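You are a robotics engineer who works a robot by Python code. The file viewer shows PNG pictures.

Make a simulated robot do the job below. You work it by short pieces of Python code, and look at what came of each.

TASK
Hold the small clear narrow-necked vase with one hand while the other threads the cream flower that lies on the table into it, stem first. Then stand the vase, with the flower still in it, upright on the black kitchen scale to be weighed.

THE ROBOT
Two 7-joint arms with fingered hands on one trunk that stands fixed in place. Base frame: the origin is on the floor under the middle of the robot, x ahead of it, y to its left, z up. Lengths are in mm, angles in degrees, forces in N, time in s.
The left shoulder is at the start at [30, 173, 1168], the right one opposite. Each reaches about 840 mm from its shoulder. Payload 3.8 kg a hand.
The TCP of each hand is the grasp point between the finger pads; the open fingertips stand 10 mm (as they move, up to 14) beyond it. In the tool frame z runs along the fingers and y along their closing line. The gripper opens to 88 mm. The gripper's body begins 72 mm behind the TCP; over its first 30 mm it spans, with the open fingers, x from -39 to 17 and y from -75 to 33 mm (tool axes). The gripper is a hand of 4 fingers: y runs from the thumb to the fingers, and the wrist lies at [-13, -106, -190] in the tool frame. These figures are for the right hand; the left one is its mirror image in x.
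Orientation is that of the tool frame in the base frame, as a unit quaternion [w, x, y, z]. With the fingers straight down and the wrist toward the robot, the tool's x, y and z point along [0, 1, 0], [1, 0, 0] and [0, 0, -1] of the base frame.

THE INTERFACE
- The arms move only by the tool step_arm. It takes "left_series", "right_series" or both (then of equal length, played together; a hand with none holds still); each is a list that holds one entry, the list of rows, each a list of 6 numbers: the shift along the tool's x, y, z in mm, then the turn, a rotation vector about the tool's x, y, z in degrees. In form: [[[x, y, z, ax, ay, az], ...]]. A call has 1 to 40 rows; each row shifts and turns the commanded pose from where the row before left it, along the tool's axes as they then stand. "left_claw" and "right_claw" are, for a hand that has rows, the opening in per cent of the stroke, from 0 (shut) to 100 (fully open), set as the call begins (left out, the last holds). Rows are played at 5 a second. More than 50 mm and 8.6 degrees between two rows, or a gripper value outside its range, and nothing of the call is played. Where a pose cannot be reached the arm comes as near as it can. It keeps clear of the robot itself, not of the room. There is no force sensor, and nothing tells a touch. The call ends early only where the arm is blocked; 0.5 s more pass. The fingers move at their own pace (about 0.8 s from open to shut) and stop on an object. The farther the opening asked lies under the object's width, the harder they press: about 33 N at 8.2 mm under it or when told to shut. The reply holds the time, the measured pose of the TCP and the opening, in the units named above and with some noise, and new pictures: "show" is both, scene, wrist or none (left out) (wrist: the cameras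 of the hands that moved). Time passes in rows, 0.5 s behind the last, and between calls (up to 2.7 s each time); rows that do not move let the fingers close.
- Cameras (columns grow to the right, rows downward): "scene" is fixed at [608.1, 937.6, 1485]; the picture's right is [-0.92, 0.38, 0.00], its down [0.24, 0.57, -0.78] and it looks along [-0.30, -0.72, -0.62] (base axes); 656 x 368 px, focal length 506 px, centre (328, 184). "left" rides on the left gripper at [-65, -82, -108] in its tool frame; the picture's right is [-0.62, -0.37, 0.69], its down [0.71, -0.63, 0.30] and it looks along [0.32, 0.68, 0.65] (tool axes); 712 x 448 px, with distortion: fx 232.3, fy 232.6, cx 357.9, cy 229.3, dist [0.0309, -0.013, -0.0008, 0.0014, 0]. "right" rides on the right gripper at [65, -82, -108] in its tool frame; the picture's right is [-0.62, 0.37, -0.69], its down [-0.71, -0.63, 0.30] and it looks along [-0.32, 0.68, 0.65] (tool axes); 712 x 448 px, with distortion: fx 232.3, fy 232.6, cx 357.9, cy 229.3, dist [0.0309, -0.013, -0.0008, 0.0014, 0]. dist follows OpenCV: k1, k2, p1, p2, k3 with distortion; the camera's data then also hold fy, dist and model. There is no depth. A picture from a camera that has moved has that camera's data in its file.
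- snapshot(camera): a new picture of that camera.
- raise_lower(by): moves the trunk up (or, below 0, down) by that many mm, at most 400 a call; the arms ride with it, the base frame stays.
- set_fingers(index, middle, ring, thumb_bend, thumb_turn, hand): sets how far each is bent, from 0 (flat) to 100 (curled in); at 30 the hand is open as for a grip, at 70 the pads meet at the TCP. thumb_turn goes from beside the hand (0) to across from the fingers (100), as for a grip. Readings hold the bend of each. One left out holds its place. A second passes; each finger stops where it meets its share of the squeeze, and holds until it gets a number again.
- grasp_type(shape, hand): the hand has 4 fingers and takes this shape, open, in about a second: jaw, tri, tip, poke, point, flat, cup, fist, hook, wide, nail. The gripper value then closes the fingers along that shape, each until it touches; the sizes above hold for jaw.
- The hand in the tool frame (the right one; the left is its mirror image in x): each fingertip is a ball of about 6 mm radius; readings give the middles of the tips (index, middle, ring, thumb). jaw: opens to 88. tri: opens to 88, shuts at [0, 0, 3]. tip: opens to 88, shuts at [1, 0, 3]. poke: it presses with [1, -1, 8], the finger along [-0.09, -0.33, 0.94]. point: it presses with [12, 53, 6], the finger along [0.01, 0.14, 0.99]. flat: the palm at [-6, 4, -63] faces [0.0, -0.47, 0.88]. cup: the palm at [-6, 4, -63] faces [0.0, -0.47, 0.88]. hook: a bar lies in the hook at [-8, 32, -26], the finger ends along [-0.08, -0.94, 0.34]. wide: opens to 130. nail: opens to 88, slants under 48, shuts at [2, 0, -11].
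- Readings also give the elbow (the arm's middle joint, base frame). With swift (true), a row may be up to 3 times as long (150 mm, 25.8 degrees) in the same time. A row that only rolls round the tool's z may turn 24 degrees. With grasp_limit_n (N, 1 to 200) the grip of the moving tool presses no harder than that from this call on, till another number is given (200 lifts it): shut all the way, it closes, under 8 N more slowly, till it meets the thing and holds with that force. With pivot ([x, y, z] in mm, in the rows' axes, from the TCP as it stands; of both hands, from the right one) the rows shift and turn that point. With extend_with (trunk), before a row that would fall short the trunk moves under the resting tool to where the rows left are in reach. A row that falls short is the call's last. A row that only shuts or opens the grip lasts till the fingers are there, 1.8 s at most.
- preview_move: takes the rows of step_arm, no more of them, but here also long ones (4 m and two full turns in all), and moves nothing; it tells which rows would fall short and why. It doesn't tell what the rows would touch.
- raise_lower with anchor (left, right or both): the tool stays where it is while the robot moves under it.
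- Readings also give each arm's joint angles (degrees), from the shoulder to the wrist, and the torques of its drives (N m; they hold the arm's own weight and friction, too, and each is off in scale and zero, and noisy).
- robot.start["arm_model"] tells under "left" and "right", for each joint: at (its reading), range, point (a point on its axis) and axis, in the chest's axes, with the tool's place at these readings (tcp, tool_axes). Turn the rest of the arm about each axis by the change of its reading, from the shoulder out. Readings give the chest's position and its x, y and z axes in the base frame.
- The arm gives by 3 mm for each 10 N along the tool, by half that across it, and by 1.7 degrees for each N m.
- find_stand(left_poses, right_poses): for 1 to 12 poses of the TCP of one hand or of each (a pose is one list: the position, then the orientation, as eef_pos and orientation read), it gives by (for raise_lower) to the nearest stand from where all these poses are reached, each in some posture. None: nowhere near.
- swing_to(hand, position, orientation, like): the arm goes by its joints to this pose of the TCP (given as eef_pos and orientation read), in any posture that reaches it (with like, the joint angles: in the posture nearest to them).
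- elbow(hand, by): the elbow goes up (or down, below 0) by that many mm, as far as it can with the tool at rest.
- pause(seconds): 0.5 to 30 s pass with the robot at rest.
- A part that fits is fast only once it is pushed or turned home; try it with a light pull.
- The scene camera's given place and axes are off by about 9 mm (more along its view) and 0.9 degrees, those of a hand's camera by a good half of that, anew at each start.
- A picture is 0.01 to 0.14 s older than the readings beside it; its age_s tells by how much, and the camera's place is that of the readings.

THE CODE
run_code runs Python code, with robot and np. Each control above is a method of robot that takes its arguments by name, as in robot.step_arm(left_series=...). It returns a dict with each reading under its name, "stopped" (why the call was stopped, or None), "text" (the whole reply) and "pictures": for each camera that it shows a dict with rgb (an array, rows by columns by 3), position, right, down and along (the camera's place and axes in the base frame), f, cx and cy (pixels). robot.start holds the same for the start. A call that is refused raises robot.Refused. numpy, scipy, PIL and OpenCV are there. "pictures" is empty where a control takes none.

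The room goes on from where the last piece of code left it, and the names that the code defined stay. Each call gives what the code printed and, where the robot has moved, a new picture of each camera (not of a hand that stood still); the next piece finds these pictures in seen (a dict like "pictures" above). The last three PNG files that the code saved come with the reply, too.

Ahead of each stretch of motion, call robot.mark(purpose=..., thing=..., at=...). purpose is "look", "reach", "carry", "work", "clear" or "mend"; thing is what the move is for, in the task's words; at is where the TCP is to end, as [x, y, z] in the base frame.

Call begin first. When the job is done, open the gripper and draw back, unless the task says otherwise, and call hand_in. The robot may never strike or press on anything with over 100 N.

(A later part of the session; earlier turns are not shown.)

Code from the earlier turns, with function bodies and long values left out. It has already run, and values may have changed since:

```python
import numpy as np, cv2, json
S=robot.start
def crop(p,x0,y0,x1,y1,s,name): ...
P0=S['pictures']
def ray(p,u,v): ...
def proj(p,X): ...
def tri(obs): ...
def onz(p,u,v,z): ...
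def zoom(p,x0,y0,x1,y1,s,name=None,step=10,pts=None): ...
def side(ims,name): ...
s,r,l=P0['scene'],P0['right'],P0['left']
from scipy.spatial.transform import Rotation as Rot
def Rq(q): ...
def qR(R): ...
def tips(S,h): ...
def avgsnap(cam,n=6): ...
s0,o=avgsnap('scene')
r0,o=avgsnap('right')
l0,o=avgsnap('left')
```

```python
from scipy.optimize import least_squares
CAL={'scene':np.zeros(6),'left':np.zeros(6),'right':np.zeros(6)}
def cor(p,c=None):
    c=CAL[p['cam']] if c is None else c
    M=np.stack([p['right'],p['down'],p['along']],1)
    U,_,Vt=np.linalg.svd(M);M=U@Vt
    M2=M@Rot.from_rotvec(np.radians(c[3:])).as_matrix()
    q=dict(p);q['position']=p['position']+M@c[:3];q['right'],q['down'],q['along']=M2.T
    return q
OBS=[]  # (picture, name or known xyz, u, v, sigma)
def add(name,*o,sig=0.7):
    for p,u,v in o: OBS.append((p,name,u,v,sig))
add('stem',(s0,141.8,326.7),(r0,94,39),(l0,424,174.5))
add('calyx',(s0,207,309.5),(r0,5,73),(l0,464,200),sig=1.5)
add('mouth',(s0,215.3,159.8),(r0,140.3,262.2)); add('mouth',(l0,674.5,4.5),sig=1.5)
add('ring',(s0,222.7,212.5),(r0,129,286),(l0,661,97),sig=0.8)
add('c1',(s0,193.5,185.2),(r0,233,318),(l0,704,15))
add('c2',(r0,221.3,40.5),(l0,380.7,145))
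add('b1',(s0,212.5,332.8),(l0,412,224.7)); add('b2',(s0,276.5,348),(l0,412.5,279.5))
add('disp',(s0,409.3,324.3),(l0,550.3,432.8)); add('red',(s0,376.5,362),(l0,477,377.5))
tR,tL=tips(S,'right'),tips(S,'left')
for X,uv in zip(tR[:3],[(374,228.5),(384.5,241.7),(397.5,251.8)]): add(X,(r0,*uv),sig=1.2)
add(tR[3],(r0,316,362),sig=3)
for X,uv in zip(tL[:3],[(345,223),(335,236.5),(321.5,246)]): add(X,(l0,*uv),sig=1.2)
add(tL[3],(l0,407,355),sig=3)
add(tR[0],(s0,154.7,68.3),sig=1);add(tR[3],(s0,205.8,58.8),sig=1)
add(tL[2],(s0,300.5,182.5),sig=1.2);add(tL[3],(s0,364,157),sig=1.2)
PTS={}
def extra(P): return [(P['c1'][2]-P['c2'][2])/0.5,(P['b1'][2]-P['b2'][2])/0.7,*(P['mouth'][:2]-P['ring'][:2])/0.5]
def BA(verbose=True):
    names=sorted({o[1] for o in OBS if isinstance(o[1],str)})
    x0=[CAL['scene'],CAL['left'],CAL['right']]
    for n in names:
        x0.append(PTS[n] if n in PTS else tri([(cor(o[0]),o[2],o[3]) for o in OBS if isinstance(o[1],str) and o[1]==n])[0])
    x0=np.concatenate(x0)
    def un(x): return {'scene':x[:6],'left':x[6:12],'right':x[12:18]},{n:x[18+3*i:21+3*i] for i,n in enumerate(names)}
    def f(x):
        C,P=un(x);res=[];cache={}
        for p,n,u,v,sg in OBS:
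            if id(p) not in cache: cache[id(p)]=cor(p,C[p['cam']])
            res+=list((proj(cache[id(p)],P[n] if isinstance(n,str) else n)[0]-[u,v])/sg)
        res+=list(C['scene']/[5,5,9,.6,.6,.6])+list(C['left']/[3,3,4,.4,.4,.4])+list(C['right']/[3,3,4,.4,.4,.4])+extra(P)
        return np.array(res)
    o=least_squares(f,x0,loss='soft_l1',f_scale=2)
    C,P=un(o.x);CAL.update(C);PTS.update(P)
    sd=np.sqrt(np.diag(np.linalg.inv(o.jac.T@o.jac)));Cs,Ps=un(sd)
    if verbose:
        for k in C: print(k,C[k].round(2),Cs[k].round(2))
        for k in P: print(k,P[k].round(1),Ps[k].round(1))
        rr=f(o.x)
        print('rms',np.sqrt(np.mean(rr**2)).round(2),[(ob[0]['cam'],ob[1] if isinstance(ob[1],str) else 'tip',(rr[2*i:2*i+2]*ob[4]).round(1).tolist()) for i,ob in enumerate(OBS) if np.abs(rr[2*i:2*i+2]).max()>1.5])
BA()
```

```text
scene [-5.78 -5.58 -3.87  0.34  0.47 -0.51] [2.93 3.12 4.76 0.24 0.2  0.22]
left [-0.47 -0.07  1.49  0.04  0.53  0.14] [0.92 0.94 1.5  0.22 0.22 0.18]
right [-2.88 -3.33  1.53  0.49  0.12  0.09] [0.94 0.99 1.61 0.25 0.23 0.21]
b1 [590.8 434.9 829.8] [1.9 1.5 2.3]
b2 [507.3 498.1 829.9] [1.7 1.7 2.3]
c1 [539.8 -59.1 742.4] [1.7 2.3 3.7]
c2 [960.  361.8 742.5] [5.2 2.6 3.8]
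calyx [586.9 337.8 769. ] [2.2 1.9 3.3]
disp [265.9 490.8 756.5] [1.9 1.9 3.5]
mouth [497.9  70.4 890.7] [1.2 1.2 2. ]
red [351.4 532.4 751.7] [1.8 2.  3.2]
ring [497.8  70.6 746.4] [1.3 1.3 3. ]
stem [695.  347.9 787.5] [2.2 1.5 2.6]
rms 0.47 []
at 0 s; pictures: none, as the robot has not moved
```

```python
def prof(p,u,v,c):
    # silhouette point -> (r,z) of closest approach to the vertical axis c
    o,d=ray(cor(p),u,v);dh=d[:2];t=((c[:2]-o[:2])@dh)/(dh@dh);X=o+t*d
    return round(float(np.linalg.norm(X[:2]-c[:2])),1),round(float(X[2]),1)
c=PTS['mouth']
print('scene L',[prof(s0,*uv,c) for uv in [(209.2,160.5),(212,167),(213.5,177),(214.7,185),(210,191),(206.5,198),(205.6,205),(206.3,214)]])
print('scene R',[prof(s0,*uv,c) for uv in [(221.5,159.5),(220,166),(220.5,176),(222,183),(229,189),(235.5,196),(238,204),(238.5,211)]])
print('left L',[prof(l0,*uv,c) for uv in [(659,11),(662,22),(660,40),(657,52),(645,62),(633,76),(627,92),(626,106)]])
print('left R',[prof(l0,*uv,c) for uv in [(690,2),(683,18),(681,35),(681,48),(692,54),(701,63),(702,78),(697,96)]])
th=np.linspace(0,2*np.pi,48)
def circ(c,r,z): return np.stack([c[0]+r*np.cos(th),c[1]+r*np.sin(th),z+0*th],1)
pts=np.vstack([circ(c,12.5,891),circ(c,35,770),circ(c,35,750),circ(c,8,835),circ(c,31,790)])
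side([zoom(s0,185,145,255,235,8,pts=proj(cor(s0),pts)),zoom(r0,80,235,180,325,6,pts=proj(cor(r0),pts)),zoom(l0,615,0,712,130,6,pts=proj(cor(l0),pts))],'a.png')
# stem centre line
def stempts(p,us,guess,hw=4):
    im=p['rgb'].astype(float);g=np.clip(im[...,1]-0.5*im[...,0]-0.5*im[...,2],0,None);out=[]
    for u in us:
        v0=int(round(np.interp(u,*guess)));vs=np.arange(v0-hw,v0+hw+1)
        w=im[vs,u,0]; w=np.clip(np.median(np.r_[w[:2],w[-2:]])-w-4,0,None)
        out.append((u,float((w*vs).sum()/w.sum()),float(w.sum()/w.max())))
    return np.array(out)
a=stempts(s0,range(144,188,4),([142,190],[326.7,312]));b=stempts(r0,range(30,93,5),([10,94],[72,39]),5);d=stempts(l0,range(426,455,3),([424,450,456],[174.5,189.5,193.5]))
print(a.round(1).T,b.round(1).T,d.round(1).T,sep='\n')
def curve3d(pa,A,pb,B):
    B2=np.stack([np.linspace(B[0,0]-8,B[-1,0]+4,300)]*2,1);B2[:,1]=np.polyval(np.polyfit(B[:,0],B[:,1],2),B2[:,0])
    pa,pb=cor(pa),cor(pb)
    for u,v,_ in A:
        best=min((tri([(pa,u,v),(pb,*q)]) for q in B2),key=lambda t:t[1][0]);print(best)
curve3d(l0,d,r0,b);print();curve3d(s0,a,r0,b)
```

```text
scene L [(12.0, 890.9), (8.5, 873.9), (8.8, 848.0), (8.9, 826.8), (20.5, 813.0), (30.2, 796.0), (34.6, 777.5), (36.6, 752.1)]
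scene R [(12.6, 889.3), (7.7, 873.6), (5.7, 848.0), (6.7, 829.2), (19.4, 810.7), (31.1, 789.4), (34.2, 766.1), (33.3, 745.8)]
left L [(12.2, 889.2), (9.0, 873.6), (9.0, 848.7), (10.2, 831.3), (19.5, 820.0), (29.1, 800.9), (33.7, 772.1), (33.6, 740.9)]
left R [(11.4, 890.6), (7.3, 871.9), (7.6, 848.9), (9.5, 829.4), (19.7, 817.4), (29.1, 801.4), (33.4, 775.3), (33.7, 741.0)]
[[144.  148.  152.  156.  160.  164.  168.  172.  176.  180.  184. ]
 [326.4 325.2 324.1 322.9 321.7 320.2 318.6 317.2 315.8 314.4 314. ]
 [  1.7   1.8   1.9   1.5   1.5   2.    2.2   1.6   2.7   2.    1.7]]
[[30.  35.  40.  45.  50.  55.  60.  65.  70.  75.  80.  85.  90. ]
 [65.8 63.3 61.2 59.2 57.2 55.2 53.  51.  48.8 46.8 44.6 42.4 40.5]
 [ 2.9  2.8  2.7  2.7  2.7  2.8  2.8  2.7  2.6  2.4  2.6  2.8  2.8]]
[[426.  429.  432.  435.  438.  441.  444.  447.  450.  453. ]
 [175.8 177.7 179.4 181.1 182.7 184.2 185.7 187.4 189.2 191.3]
 [  2.2   2.4   2.3   2.1   2.2   2.2   2.3   2.5   2.5   2.6]]
(array([690. , 347.6, 786.2]), [0.1, 0.1])
(array([681.5, 346.6, 784.1]), [0.0, 0.0])
(array([673.1, 345.4, 782.5]), [0.0, 0.0])
(array([664.7, 344.3, 780.9]), [0.0, 0.0])
(array([656.6, 342.9, 779.8]), [0.0, 0.0])
(array([648.5, 341.5, 778.9]), [0.0, 0.0])
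(array([640.7, 340. , 778.1]), [0.0, 0.0])
(array([632.7, 339. , 776.9]), [0.1, 0.1])
(array([625.1, 338.1, 775.5]), [0.0, 0.0])
(array([617.5, 337.5, 773.8]), [0.0, 0.0])

(array([691.2, 347.8, 786.2]), [0.0, 0.0])
(array([684.9, 346.9, 785. ]), [0.0, 0.0])
(array([678.6, 346.1, 783.7]), [0.0, 0.0])
(array([672.2, 345.1, 782.7]), [0.0, 0.0])
(array([665.8, 344.2, 781.5]), [0.0, 0.0])
(array([659.2, 343. , 780.7]), [0.0, 0.0])
(array([652.4, 341.6, 780.1]), [0.1, 0.1])
(array([645.8, 340.6, 779.2]), [0.0, 0.0])
(array([639. , 339.4, 778.5]), [0.1, 0.1])
(array([632.2, 338.3, 777.6]), [0.0, 0.0])
(array([625.8, 338.3, 775.4]), [0.0, 0.0])
at 0 s; pictures: a.png
```

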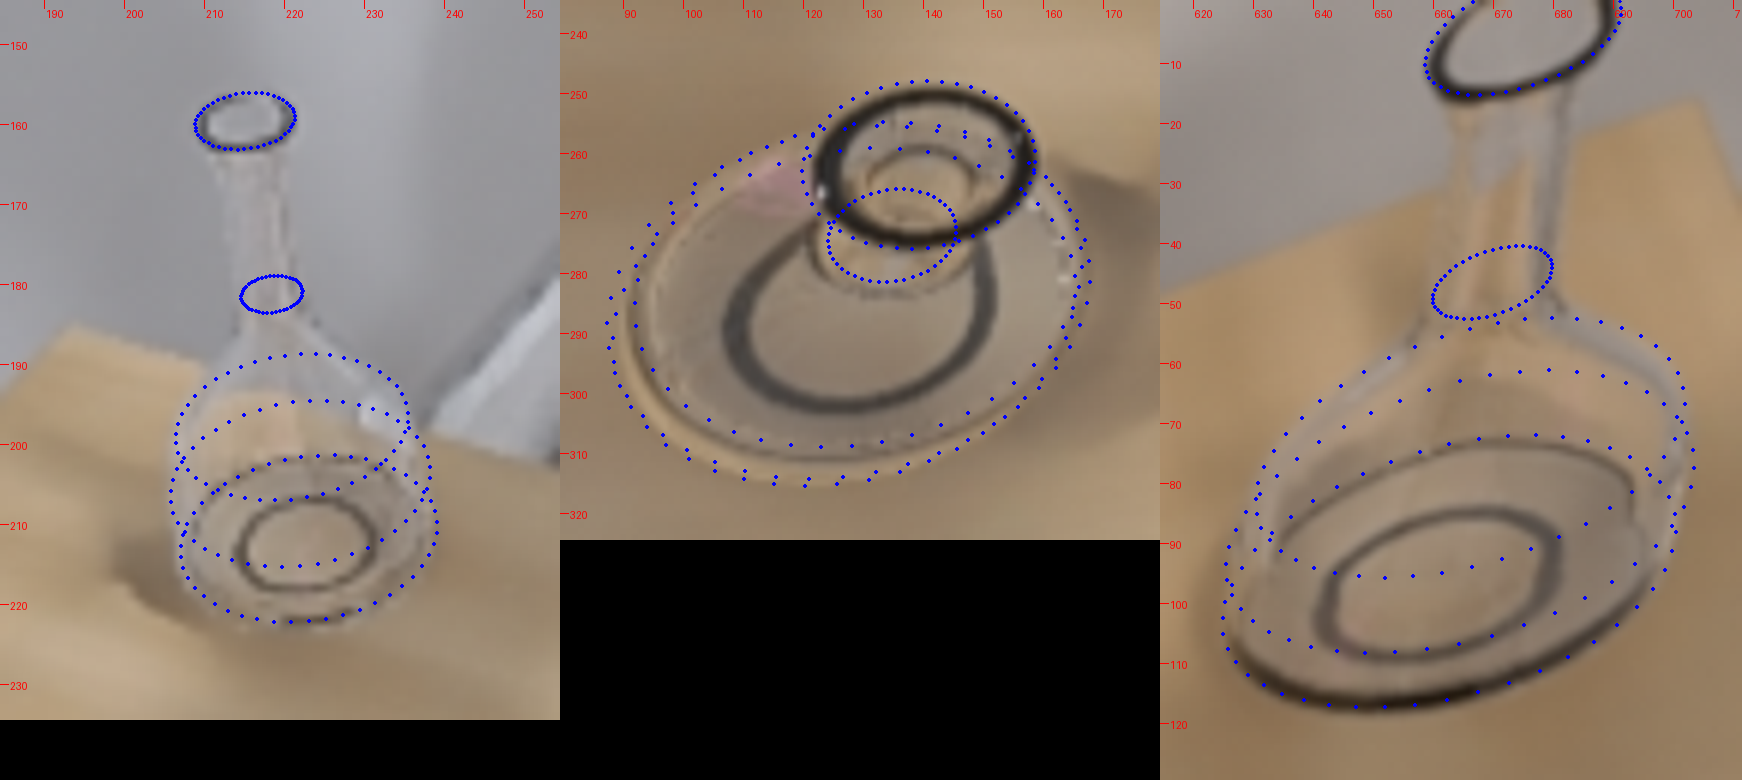

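```python
AM=S['arm_model']
def FK(h,q,cz=1167.4):
    m=AM[h];R=np.eye(3);t=np.zeros(3);pts=[]
    for i in range(7):
        p=np.array(m['point'][i]);a=np.array(m['axis'][i]);a=a/np.linalg.norm(a)
        pts.append(R@p+t)
        Ri=Rot.from_rotvec(a*np.radians(q[i]-m['at'][i])).as_matrix()
        t=R@(p-Ri@p)+t;R=R@Ri
    off=np.array([0,0,cz])
    return R@np.array(m['tcp'])+t+off,R@np.array(m['tool_axes']).T,np.array(pts)+off
def IK(h,P,R,q0,cz=1167.4):
    rg=np.array(AM[h]['range']);q0=np.clip(q0,rg[:,0]+2.1,rg[:,1]-2.1)
    def f(q):
        p,r_,_=FK(h,q,cz);return np.r_[p-P,Rot.from_matrix(r_@R.T).as_rotvec()*300,(q-q0)*0.01]
    o=least_squares(f,q0,bounds=(rg[:,0]+2,rg[:,1]-2));return o.x.round(0),round(float(np.linalg.norm(o.fun[:6])),1)
def unit(v): v=np.array(v,float);return v/np.linalg.norm(v)
def Rax(a,deg): return Rot.from_rotvec(unit(a)*np.radians(deg)).as_matrix()
dst=unit([70,10,12])
def Rflower(pitch,roll,yaw=0):
    x=dst;y=unit(np.cross([0,0,-1],x));z=np.cross(x,y)
    return np.stack([x,y,z],1)@Rax([1,0,0],roll)@Rax([0,1,0],pitch)@Rax([0,0,1],yaw)
def Rvase(phi,beta):
    z=np.array([np.cos(np.radians(phi)),np.sin(np.radians(phi)),0]);x=np.array([0,0,1.]);y=np.cross(z,x)
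    return np.stack([x,y,z],1)@Rax([0,1,0],-beta)
G=np.array([630,338.6,776.6])
for pitch in (0,10,20):
  for roll in (0,-15,-30):
    R=Rflower(pitch,roll);W=G+R@[13,-106,-190]
    o=robot.find_stand(left_poses=[list(G)+qR(R)])
    print(pitch,roll,R[:,2].round(2),W.round(0),np.linalg.norm(W-[30,173,993]).round(0),o['text'])
for phi in (50,70,90):
  for beta in (20,35):
    R=Rvase(phi,beta);P=np.array([498,70.5,772])
    print('vase',phi,beta,(P+R@[-13,-106,-190]).round(0),robot.find_stand(right_poses=[list(P)+qR(R)])['text'])
for phi in (100,120,140,160):
  for beta in (20,35):
    R=Rvase(phi,beta);P=np.array([180,435,788]);W=P+R@[-13,-106,-190]
    print('scale',phi,beta,W.round(0),np.linalg.norm(W-[30,-173,1020]).round(0),robot.find_stand(right_poses=[list(P)+qR(R)])['text'])
```

```text
0 0 [ 0.17  0.02 -0.99] [596. 441. 966.] 627.0 by: None
0 -15 [ 0.2  -0.23 -0.95] [595. 487. 933.] 649.0 by: None
0 -30 [ 0.21 -0.47 -0.85] [598. 523. 889.] 675.0 by: None
10 0 [ 0.33  0.05 -0.94] [564. 436. 960.] 596.0 by: None
10 -15 [ 0.36 -0.21 -0.91] [563. 482. 927.] 620.0 by: None
10 -30 [ 0.38 -0.44 -0.81] [566. 518. 883.] 646.0 by: None
20 0 [ 0.49  0.07 -0.87] [533. 432. 948.] 568.0 by: -100.0
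20 -15 [ 0.52 -0.17 -0.84] [533. 476. 915.] 592.0 by: None
20 -30 [ 0.54 -0.4  -0.75] [535. 510. 872.] 619.0 by: None
vase 50 20 [299.  -2. 825.] by: 0.0
vase 50 35 [312.  14. 870.] by: 0.0
vase 70 20 [336. -65. 825.] by: 0.0
vase 70 35 [343. -47. 870.] by: 0.0
vase 90 20 [ 392. -112.  825.] by: 0.0
vase 90 35 [392. -93. 870.] by: 0.0
scale 100 20 [107. 236. 841.] 454.0 by: -100.0
scale 100 35 [104. 256. 886.] 455.0 by: -100.0
scale 120 20 [180. 224. 841.] 460.0 by: -100.0
scale 120 35 [170. 241. 886.] 457.0 by: -100.0
scale 140 20 [252. 236. 841.] 499.0 by: -100.0
scale 140 35 [237. 249. 886.] 489.0 by: -100.0
scale 160 20 [316. 273. 841.] 559.0 by: -100.0
scale 160 35 [297. 280. 886.] 542.0 by: -100.0
at 0 s; pictures: scene
```

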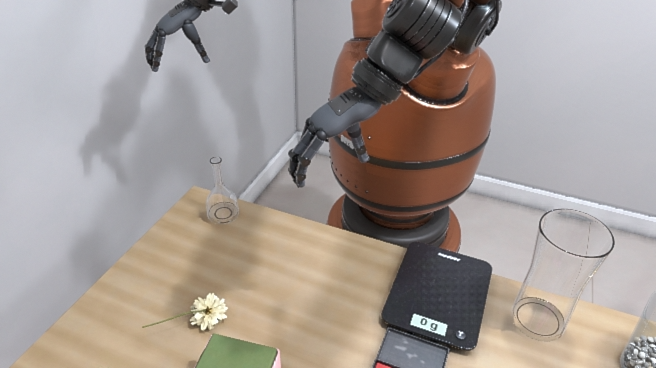

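```python
qL0=np.array(S['left_joint angles']);qR0=np.array(S['right_joint angles'])
for pitch in (0,10,15,20):
  for roll in (0,15,30,45):
    R=Rflower(pitch,roll);W=G+R@[13,-106,-190]
    o=robot.find_stand(left_poses=[list(G)+qR(R)])
    print(pitch,roll,R[:,2].round(2),W.round(0),np.linalg.norm(W-[30,173,1017]).round(0),o['text'],IK('left',G,R,qL0,1017))
for phi in (110,125,140):
  for beta in (25,):
    R=Rvase(phi,beta);P=np.array([180,435,788])
    for cz in (1067,1017):
        q,e=IK('right',P,R,np.array([40,70,-20,80,-60,0,80]),cz);print(phi,cz,q,e,FK('right',q,cz)[2][[1,3,5]].round(0).tolist())
```

```text
0 0 [ 0.17  0.02 -0.99] [596. 441. 966.] 628.0 by: None (array([  25.,   80.,   -3.,   13.,   23.,   82., -115.]), 3.4)
0 15 [ 0.12  0.28 -0.95] [600. 388. 987.] 610.0 by: None (array([  19.,   68.,   -5.,   37.,   11.,   64., -110.]), 0.0)
0 30 [ 0.07  0.52 -0.85] [607. 332. 993.] 599.0 by: None (array([ 11.,  66., -13.,  46.,   1.,  55., -99.]), 0.0)
0 45 [ 0.02  0.72 -0.7 ] [616. 277. 985.] 596.0 by: None (array([  2.,  68., -23.,  47.,  -8.,  53., -87.]), 0.0)
10 0 [ 0.33  0.05 -0.94] [564. 436. 960.] 598.0 by: None (array([  30.,   64.,    8.,   46.,   19.,   59., -128.]), 0.0)
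10 15 [ 0.29  0.3  -0.91] [568. 384. 981.] 579.0 by: -100.0 (array([  22.,   59.,    2.,   57.,    8.,   46., -118.]), 0.0)
10 30 [ 0.24  0.53 -0.81] [575. 328. 987.] 567.0 by: -100.0 (array([  11.,   58.,   -9.,   62.,   -2.,   38., -105.]), 0.0)
10 45 [ 0.19  0.73 -0.66] [584. 272. 979.] 564.0 by: -100.0 (array([ -1.,  62., -23.,  64., -11.,  35., -90.]), 0.0)
15 0 [ 0.41  0.06 -0.91] [548. 434. 955.] 584.0 by: -100.0 (array([  33.,   61.,   12.,   55.,   19.,   51., -133.]), 0.0)
15 15 [ 0.37  0.31 -0.88] [552. 382. 975.] 564.0 by: -100.0 (array([  25.,   56.,    6.,   64.,    8.,   38., -123.]), 0.0)
15 30 [ 0.32  0.53 -0.78] [559. 327. 982.] 552.0 by: -100.0 (array([  13.,   55.,   -7.,   69.,   -3.,   31., -108.]), 0.0)
15 45 [ 0.27  0.73 -0.63] [568. 272. 975.] 549.0 by: -100.0 (array([ -2.,  59., -24.,  70., -12.,  28., -92.]), 0.0)
20 0 [ 0.49  0.07 -0.87] [533. 432. 948.] 570.0 by: -100.0 (array([  36.,   59.,   17.,   61.,   19.,   44., -139.]), 0.0)
20 15 [ 0.45  0.31 -0.84] [537. 381. 969.] 550.0 by: -100.0 (array([  29.,   55.,   11.,   70.,    7.,   31., -127.]), 0.0)
20 30 [ 0.4   0.53 -0.75] [543. 327. 976.] 537.0 by: -100.0 (array([  15.,   53.,   -4.,   74.,   -5.,   23., -111.]), 0.0)
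20 45 [ 0.35  0.72 -0.6 ] [552. 273. 969.] 534.0 by: -100.0 (array([ -2.,  58., -25.,  76., -12.,  20., -95.]), 0.0)
110 1067 [-49.  94.  21.  95.  -1. -58.  39.] 0.0 [[30.0, -174.0, 1067.0], [230.0, 80.0, 1101.0], [142.0, 235.0, 859.0]]
110 1017 [-53.  85.  18. 101.   4. -56.  43.] 0.0 [[30.0, -174.0, 1017.0], [216.0, 78.0, 1103.0], [144.0, 230.0, 855.0]]
125 1067 [-43.  94.  20.  92. -24. -44.  46.] 0.0 [[30.0, -174.0, 1067.0], [255.0, 58.0, 1093.0], [189.0, 229.0, 855.0]]
125 1017 [-46.  85.  18.  97. -20. -43.  49.] 0.0 [[30.0, -174.0, 1017.0], [247.0, 54.0, 1095.0], [197.0, 228.0, 856.0]]
140 1067 [-33.  97.  27.  83. -58. -26.  60.] 0.0 [[30.0, -174.0, 1067.0], [286.0, 25.0, 1065.0], [247.0, 241.0, 860.0]]
140 1017 [-35.  89.  27.  88. -53. -26.  61.] 0.0 [[30.0, -174.0, 1017.0], [285.0, 22.0, 1061.0], [249.0, 243.0, 861.0]]
at 0 s; pictures: scene
```

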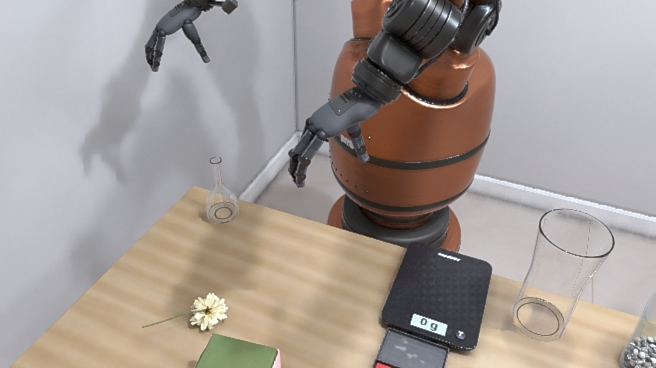

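```python
from scipy.interpolate import CubicSpline, PchipInterpolator
from scipy.spatial.transform import RotationSpline, Slerp
ST=S
def pose(h): return np.array(ST[h+'_eef_pos'],float),Rq(ST[h+'_orientation'])
def dense(wps,N=400):
    P=np.array([w[0] for w in wps],float);R=Rot.from_matrix([w[1] for w in wps])
    seg=[max(np.linalg.norm(P[i+1]-P[i])/45,np.degrees((R[i].inv()*R[i+1]).magnitude())/8,1e-3) for i in range(len(P)-1)]
    t=np.r_[0,np.cumsum(seg)];T=t[-1]
    if len(P)==2: return (lambda u:(P[0]+np.outer(u,P[1]-P[0]),Slerp(t,R)(np.clip(u*T,0,T)))),T
    cs=PchipInterpolator(t,P);rs=RotationSpline(t,R)
    return (lambda u:(cs(u*T),rs(np.clip(u*T,0,T)))),T
def mkrows(wps,n,ease=0.6):
    f,T=dense(wps);u=np.linspace(0,1,n+1);u=(1-ease)*u+ease*(0.5-0.5*np.cos(np.pi*u))
    P,R=f(u);rows=[]
    for i in range(n):
        rows.append([*map(float,R[i].inv().apply(P[i+1]-P[i])),*map(float,np.degrees((R[i].inv()*R[i+1]).as_rotvec()))])
    return rows,P,R
def rowmax(rows):
    a=np.array(rows);return round(np.linalg.norm(a[:,:3],axis=1).max(),1),round(np.linalg.norm(a[:,3:],axis=1).max(),1)
def show(o):
    print('t',o['t'],'stopped',o['stopped'],'chest',o['chest position'])
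    for h in ('left','right'):
        print(h,o[h+'_eef_pos'],o[h+'_orientation'],'open',o[h+'_opening'],'bend',o[h+'_bend'],'\n  q',o[h+'_joint angles'],'elbow',o[h+'_elbow'],'\n  tips',o[h+'_fingertips'],'\n  tau',o[h+'_joint torques'])
def upd(o):
    global ST;ST=o;show(o);return o
def Rthread(phi,pitch=10):
    z=np.array([np.cos(np.radians(phi)),np.sin(np.radians(phi)),0]);x=np.array([0,0,-1.]);y=np.cross(z,x)
    return np.stack([x,y,z],1)@Rax([0,1,0],pitch)
Rg=Rflower(10,15);qg,_=IK('left',G,Rg,qL0,1037);print(qg)
for T in ([540,150,1000],[560,200,1000],[520,230,1000]):
  for phi in (-20,-35,-50,-70):
    R=Rthread(phi);q=qg
    f,_=dense([(G,Rg),(np.array(T,float),R)]);Ps,Rs=f(np.linspace(0,1,6))
    for p_,r_ in zip(Ps,Rs): q,e=IK('left',p_,r_.as_matrix(),q,1037)
    print(T,phi,'turn',np.degrees(Rot.from_matrix(Rg.T@R).magnitude()).round(0),q,e,FK('left',q,1037)[2][[3,5]].round(0).tolist())
```

```text
[  23.   61.    2.   56.    9.   45. -119.]
[540, 150, 1000] -20 turn 172.0 [ 54. 116.  96. 135. -16. -96. -47.] 0.0 [[230.0, 328.0, 834.0], [328.0, 116.0, 1022.0]]
[540, 150, 1000] -35 turn 162.0 [ 64. 114.  99. 137.   1. -78. -52.] 0.0 [[191.0, 366.0, 833.0], [324.0, 174.0, 1021.0]]
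[540, 150, 1000] -50 turn 153.0 [  36.   31.   30.  133.  161.   55. -124.] 0.0 [[196.0, 355.0, 1248.0], [338.0, 223.0, 1020.0]]
[540, 150, 1000] -70 turn 141.0 [ 39.  31.  25. 121. 120.  44. -94.] 0.0 [[190.0, 366.0, 1244.0], [378.0, 290.0, 1023.0]]
[560, 200, 1000] -20 turn 172.0 [ 60. 116. 101. 132. -10. -87. -50.] 0.0 [[206.0, 349.0, 829.0], [347.0, 166.0, 1021.0]]
[560, 200, 1000] -35 turn 162.0 [-46.  55. -74. 131. 162.  68. -58.] 24.4 [[242.0, 74.0, 1262.0], [344.0, 244.0, 1037.0]]
[560, 200, 1000] -50 turn 153.0 [  41.   30.   28.  126.  151.   49. -115.] 0.0 [[183.0, 368.0, 1247.0], [359.0, 276.0, 1023.0]]
[560, 200, 1000] -70 turn 141.0 [ 44.  33.  25. 113. 106.  42. -82.] 0.0 [[186.0, 382.0, 1230.0], [395.0, 340.0, 1020.0]]
[520, 230, 1000] -20 turn 172.0 [  70.   70.   63.  140.  162.   85. -170.] 63.3 [[165.0, 468.0, 1031.0], [294.0, 209.0, 952.0]]
[520, 230, 1000] -35 turn 162.0 [-35.  39. -61. 138. 162.  73. -78.] 8.0 [[225.0, 163.0, 1296.0], [306.0, 260.0, 1024.0]]
[520, 230, 1000] -50 turn 153.0 [  50.   25.   29.  132.  142.   51. -111.] 0.0 [[149.0, 377.0, 1260.0], [317.0, 308.0, 1022.0]]
[520, 230, 1000] -70 turn 141.0 [ 50.  28.  23. 118. 101.  48. -80.] 0.0 [[156.0, 387.0, 1246.0], [353.0, 374.0, 1021.0]]
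at 0 s; pictures: none, as the robot has not moved
```

```python
V=np.array([498,70.5,778.]);Rv=Rvase(70,25);hv=np.array([np.cos(np.radians(70)),np.sin(np.radians(70)),0])
Vpre=V-80*hv+[0,0,18];Gpre=G-55*Rg[:,2]
robot.mark(purpose='reach',thing='cream flower (left hand) and small clear vase (right hand)',at=Gpre.round(0).tolist())
upd(robot.raise_lower(by=-130))
rl,_,_=mkrows([pose('left'),(Gpre,Rg)],18);rr,_,_=mkrows([pose('right'),(Vpre,Rv)],18)
print(rowmax(rl),rowmax(rr))
print(robot.preview_move(left_series=[rl],right_series=[rr])['text'])
```

```text
t 2.1 stopped None chest [1.3, 1.1, 1038.3]
left [396.7, 426.7, 963.1] [0.0, 0.707, 0.707, -0.001] open 87.4 bend [30.0, 30.0, 30.0, 30.0, 97.0] 
  q [30.4, 4.4, -8.8, 115.9, 28.7, 21.7, -69.0] elbow [77.7, 315.6, 1323.6] 
  tips [[-5.6, 49.3, 2.2], [8.4, 50.1, 3.2], [23.0, 50.2, -0.3], [-0.6, -50.6, 0.7]] 
  tau [-2.24, -10.41, 1.19, -4.3, 0.33, -0.13, -0.12]
right [521.8, -31.1, 931.6] [0.0, 0.707, 0.707, 0.0] open 87.8 bend [30.0, 30.0, 30.0, 30.0, 97.0] 
  q [-22.4, 33.1, -1.4, 109.6, -78.9, 28.1, 84.2] elbow [218.3, -187.5, 1298.4] 
  tips [[4.3, 49.4, 2.1], [-8.6, 49.8, 3.6], [-22.4, 50.0, -0.1], [0.6, -49.8, 0.2]] 
  tau [-4.88, -9.12, 1.84, -3.51, -0.39, -0.12, 0.02]
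(np.float64(20.6), np.float64(6.3)) (np.float64(10.9), np.float64(5.0))
every row is in reach
left fingertips at the last pose, as now bent (base frame): [[618.0, 275.0, 811.0], [632.0, 276.0, 814.0], [644.0, 276.0, 821.0], [605.0, 370.0, 839.0]]
right fingertips at the last pose, as now bent (base frame): [[518.0, -18.0, 801.0], [518.0, -23.0, 788.0], [515.0, -32.0, 776.0], [424.0, 13.0, 797.0]]
at 2 s; pictures: scene, right, left
```

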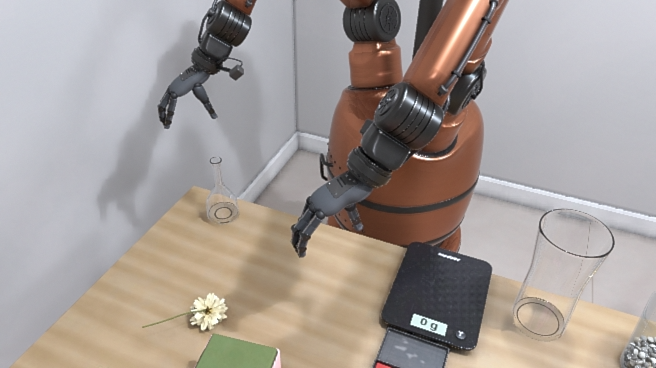

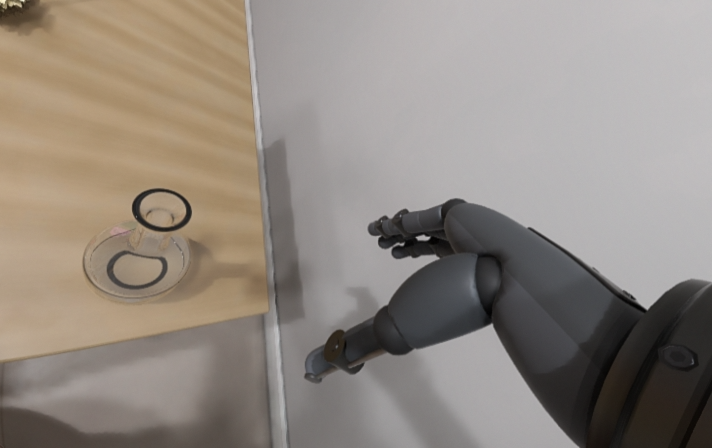

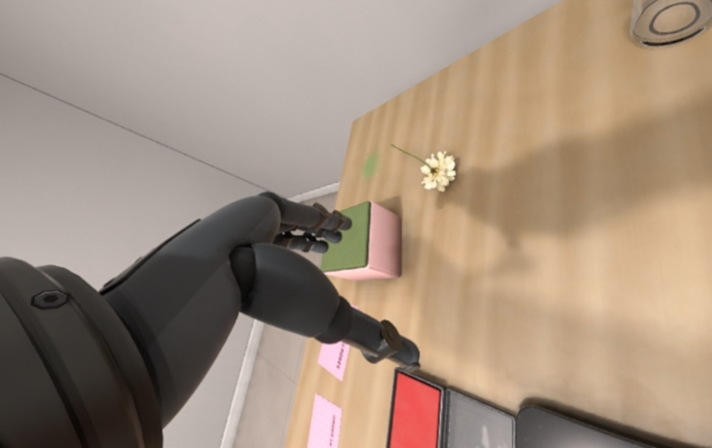

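```python
s1,_=avgsnap('scene',4);r1,_=avgsnap('right',4);l1,_=avgsnap('left',4)
def pp(p,names): return proj(cor(p),np.array([PTS[n] for n in names]))
print(pp(r1,['mouth','ring','c1']).round(1),pp(l1,['stem','calyx','b1','b2','c2','ring','red']).round(1))
side([zoom(r1,75,180,200,310,6,pts=pp(r1,['mouth','ring'])),zoom(r1,250,295,290,335,10,pts=pp(r1,['c1']))],'a.png')
side([zoom(l1,345,110,465,215,8,pts=pp(l1,['stem','calyx','b1','c2'])),zoom(l1,625,0,712,55,7,pts=pp(l1,['ring']))],'b.png')
side([zoom(s1,150,90,230,140,9,pts=proj(cor(s1),tips(ST,'right'))),zoom(s1,280,205,375,265,9,pts=proj(cor(s1),tips(ST,'left')))],'c.png')
```

```text
[[163.4 205.7]
 [138.8 264.2]
 [269.7 309.9]] [[390.5 143.6]
 [433.  170. ]
 [369.  199.8]
 [364.7 264.6]
 [352.5 120.4]
 [673.7  18.8]
 [439.6 388.8]]
at 2 s; pictures: a.png, b.png, c.png
```

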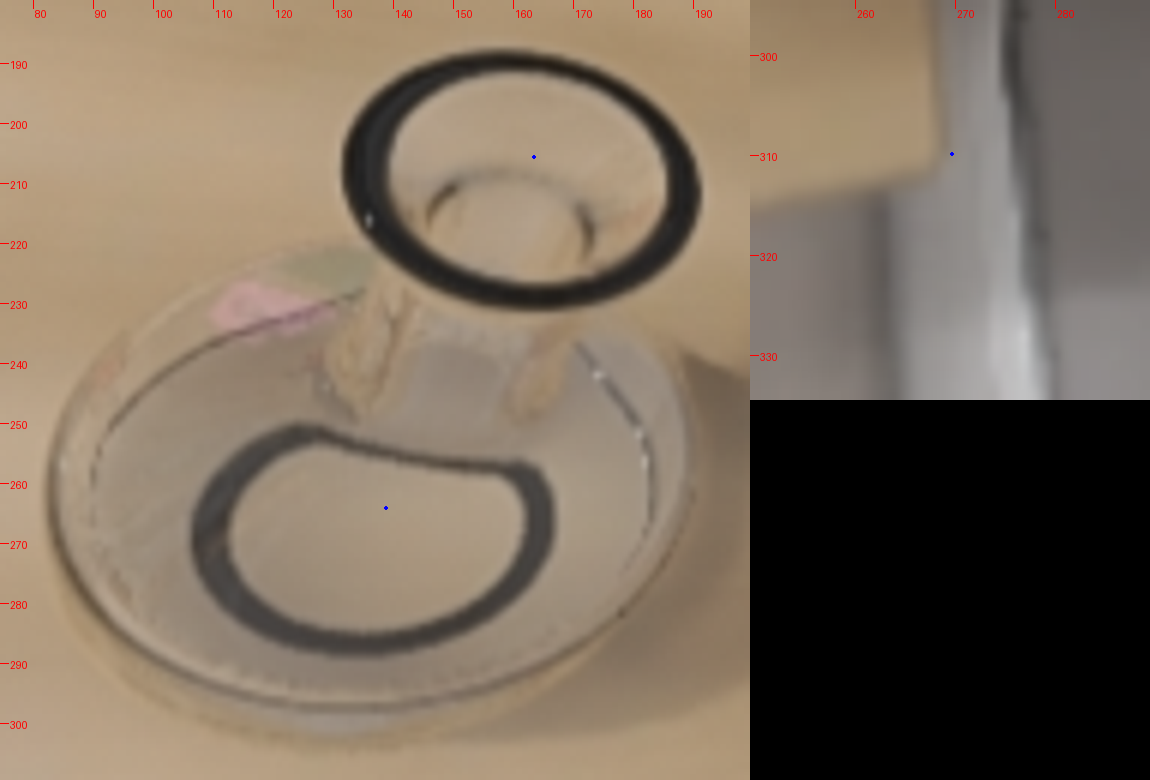

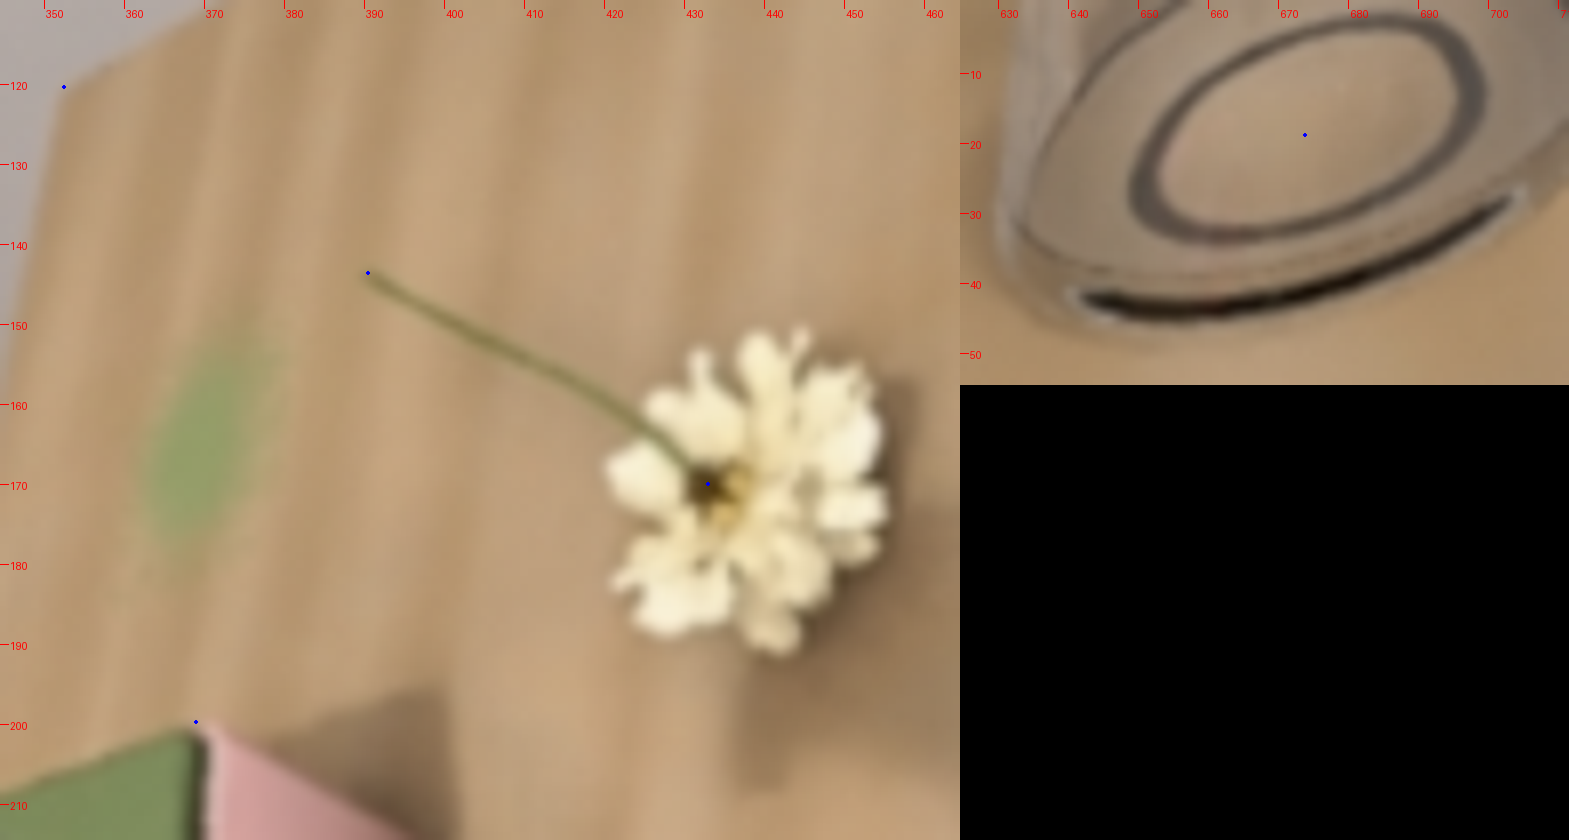

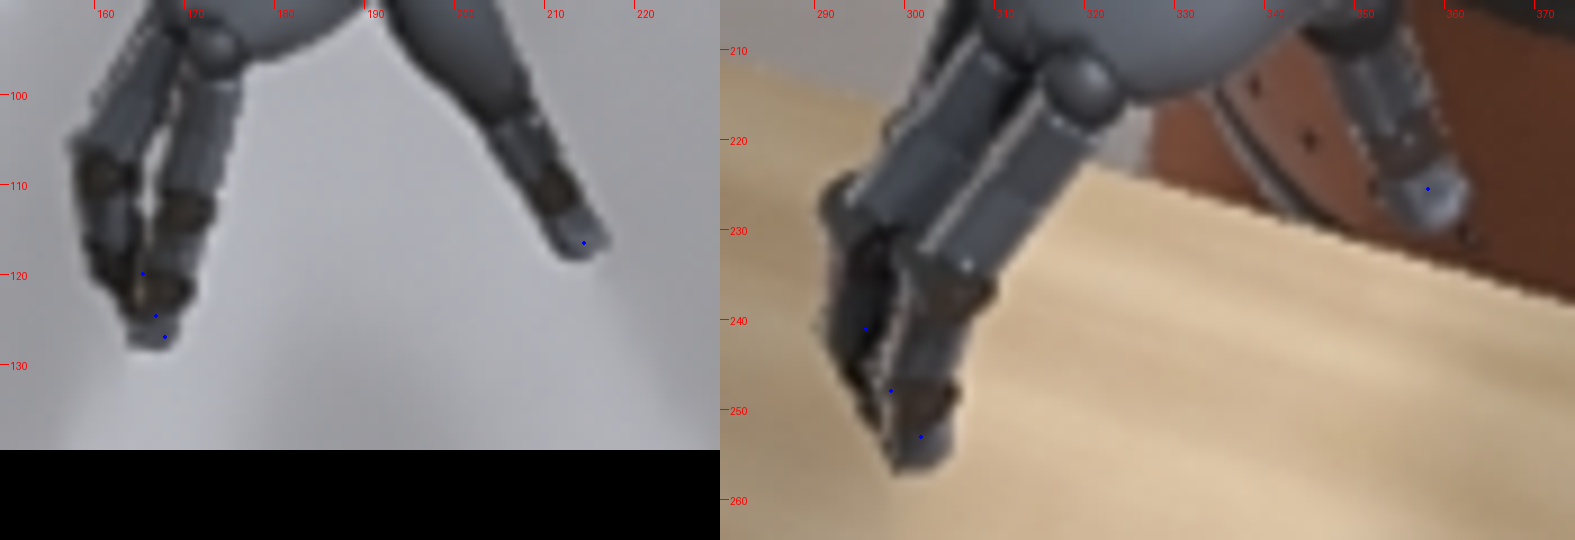

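```python
add('mouth',(r1,161.7,209.6),sig=2);add('c1',(r1,268.5,312),sig=1.2);add('ring',(r1,137,266),(l1,673.8,18),sig=1.5)
add('stem',(l1,390.8,144));add('calyx',(l1,432.7,170.3),sig=1.5);add('b1',(l1,369,200.3));add('c2',(l1,352.3,120.7))
t_=tips(ST,'right');add(t_[0],(s1,166.7,125.7),sig=1);add(t_[3],(s1,213.7,115.5),sig=1)
t_=tips(ST,'left');add(t_[2],(s1,301.7,253.5),sig=1.2);add(t_[3],(s1,358.3,226),sig=1.2)
BA()
upd(robot.grasp_type(shape='tri',hand='left'))
rl,_,_=mkrows([pose('left'),(Gpre,Rg)],17);rr,_,_=mkrows([pose('right'),(Vpre,Rv)],17)
upd(robot.step_arm(left_series=[rl],right_series=[rr],left_claw=40,right_claw=100))
print(Gpre,qR(Rg),Vpre,qR(Rv))
```

```text
scene [-7.66 -6.3  -3.73  0.3   0.63 -0.67] [2.7  2.79 3.57 0.2  0.18 0.18]
left [-0.76 -0.26  1.52 -0.03  0.65  0.34] [0.82 0.86 1.32 0.19 0.18 0.14]
right [-2.52 -4.05  1.19  0.26  0.   -0.04] [0.81 0.89 1.44 0.21 0.18 0.17]
b1 [589.8 435.1 829.4] [1.5 1.  1.6]
b2 [506.5 498.2 829.5] [1.4 1.3 1.6]
c1 [538.3 -60.4 739.6] [1.3 1.7 2.7]
c2 [959.7 361.7 739.6] [4.2 1.9 2.7]
calyx [585.9 338.  768. ] [1.8 1.5 2.5]
disp [265.  491.5 757.5] [1.6 1.4 2.8]
mouth [496.8  70.2 889.5] [1.  1.  1.6]
red [350.4 533.  752.4] [1.5 1.5 2.6]
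ring [496.5  70.4 745. ] [1.1 1.  2.1]
stem [694.  347.9 785.9] [1.7 1.1 1.8]
rms 0.51 []
t 3.0 stopped None chest [1.3, 1.0, 1038.2]
left [396.6, 426.7, 961.5] [0.0, 0.707, 0.707, -0.001] open 86.4 bend [31.0, 30.0, 92.0, 30.0, 97.0] 
  q [30.5, 4.4, -8.8, 116.0, 28.8, 21.6, -69.0] elbow [79.2, 312.1, 1326.4] 
  tips [[-7.0, 48.9, 2.1], [7.0, 49.4, 3.2], [21.5, -5.5, -42.1], [-0.6, -50.6, 0.7]] 
  tau [-2.36, -10.56, 0.78, -4.68, 0.26, -0.07, -0.04]
right [522.7, -31.5, 931.5] [0.0, 0.707, 0.707, 0.0] open 87.8 bend [30.0, 30.0, 30.0, 30.0, 97.0] 
  q [-22.4, 33.1, -1.4, 109.7, -79.0, 28.1, 84.2] elbow [222.5, -187.8, 1297.9] 
  tips [[4.3, 49.4, 2.1], [-8.6, 49.8, 3.6], [-22.4, 50.0, -0.1], [0.6, -49.8, 0.2]] 
  tau [-4.79, -9.27, 2.08, -3.6, -0.3, -0.02, -0.03]
t 8.0 stopped None chest [1.2, 1.0, 1038.4]
left [614.9, 322.3, 828.2] [-0.143, 0.974, 0.068, 0.161] open 35.6 bend [54.0, 54.0, 95.0, 53.0, 100.0] 
  q [21.5, 51.7, 4.0, 67.1, 5.9, 42.7, -115.3] elbow [288.7, 325.6, 1166.0] 
  tips [[-6.8, 23.3, 2.8], [6.3, 23.7, 3.0], [20.9, -6.3, -46.2], [0.2, -23.7, 2.3]] 
  tau [-6.15, -18.27, 1.19, -4.17, 0.23, -0.08, -0.12]
right [469.6, -5.4, 796.7] [-0.307, 0.691, 0.485, 0.44] open 87.8 bend [30.0, 30.0, 30.0, 30.0, 97.0] 
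  q [-26.0, 68.6, -29.8, 129.3, -19.4, -82.4, 78.7] elbow [318.8, -91.7, 1165.5] 
  tips [[4.3, 49.4, 2.1], [-8.6, 49.8, 3.6], [-22.4, 50.0, -0.1], [0.6, -49.8, 0.2]] 
  tau [-5.1, -10.89, -0.52, -0.2, -0.07, -0.63, -0.05]
[613.99550818 322.15253256 826.5833678 ] [-0.14217903076170418, 0.9745029362742716, 0.0688351648423502, 0.15934513009694262] [470.63838853  -4.67540966 796.        ] [-0.308182394608384, 0.6908658269734739, 0.4837494599383113, 0.4401300725729755]
at 8 s; pictures: scene, right, left
```

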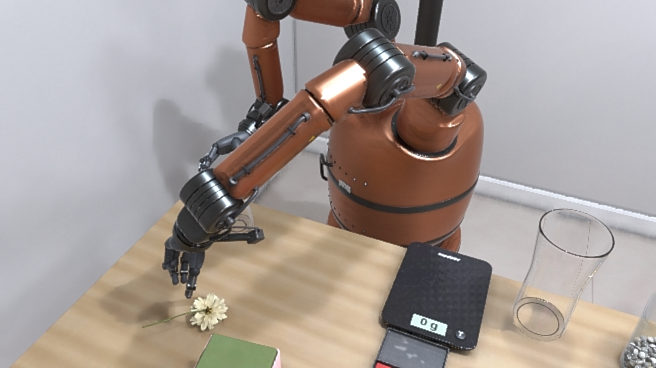

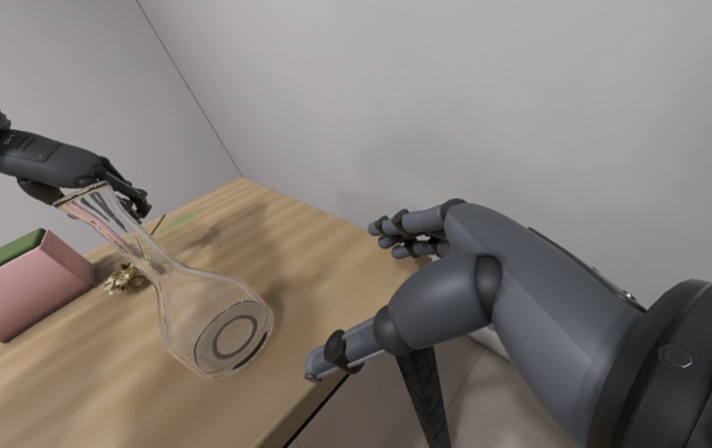

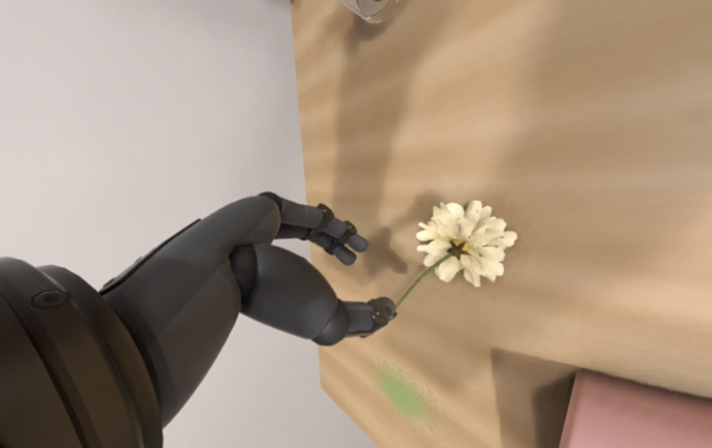

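```python
s2,_=avgsnap('scene',4);r2,_=avgsnap('right',4);l2,_=avgsnap('left',4)
S2=ST
import io,contextlib
def curve3d(pa,A,pb,B):
    B2=np.stack([np.linspace(B[0,0]-8,B[-1,0]+4,300)]*2,1);B2[:,1]=np.polyval(np.polyfit(B[:,0],B[:,1],2),B2[:,0])
    pa,pb=cor(pa),cor(pb)
    return np.array([min((tri([(pa,u,v),(pb,*q)]) for q in B2),key=lambda t:t[1][0])[0] for u,v,_ in A])
stem=curve3d(l0,d,r0,b);print(stem)
c=PTS['mouth'];z0=740
pts=np.vstack([circ(c,12,c[2]),circ(c,34,770),circ(c,33,745),circ(c,8,835)])
side([zoom(r2,40,165,290,395,5,step=20,pts=np.vstack([proj(cor(r2),pts),pp(r2,['mouth','ring','stem','c2','b1'])]))],'a.png')
side([zoom(l2,330,190,530,330,7,pts=np.vstack([proj(cor(l2),stem),pp(l2,['calyx']),proj(cor(l2),tips(ST,'left'))]))],'b.png')
side([zoom(s2,135,235,240,345,8,pts=np.vstack([proj(cor(s2),stem),proj(cor(s2),tips(ST,'left'))]))],'c.png')
```

```text
[[689.1 347.5 784.8]
 [680.5 346.6 782.7]
 [672.1 345.4 781.1]
 [663.7 344.3 779.6]
 [655.6 342.9 778.4]
 [647.6 341.5 777.6]
 [639.7 340.1 776.8]
 [631.9 339.1 775.6]
 [624.1 338.1 774.3]
 [616.5 337.6 772.5]]
at 8 s; pictures: a.png, b.png, c.png
```

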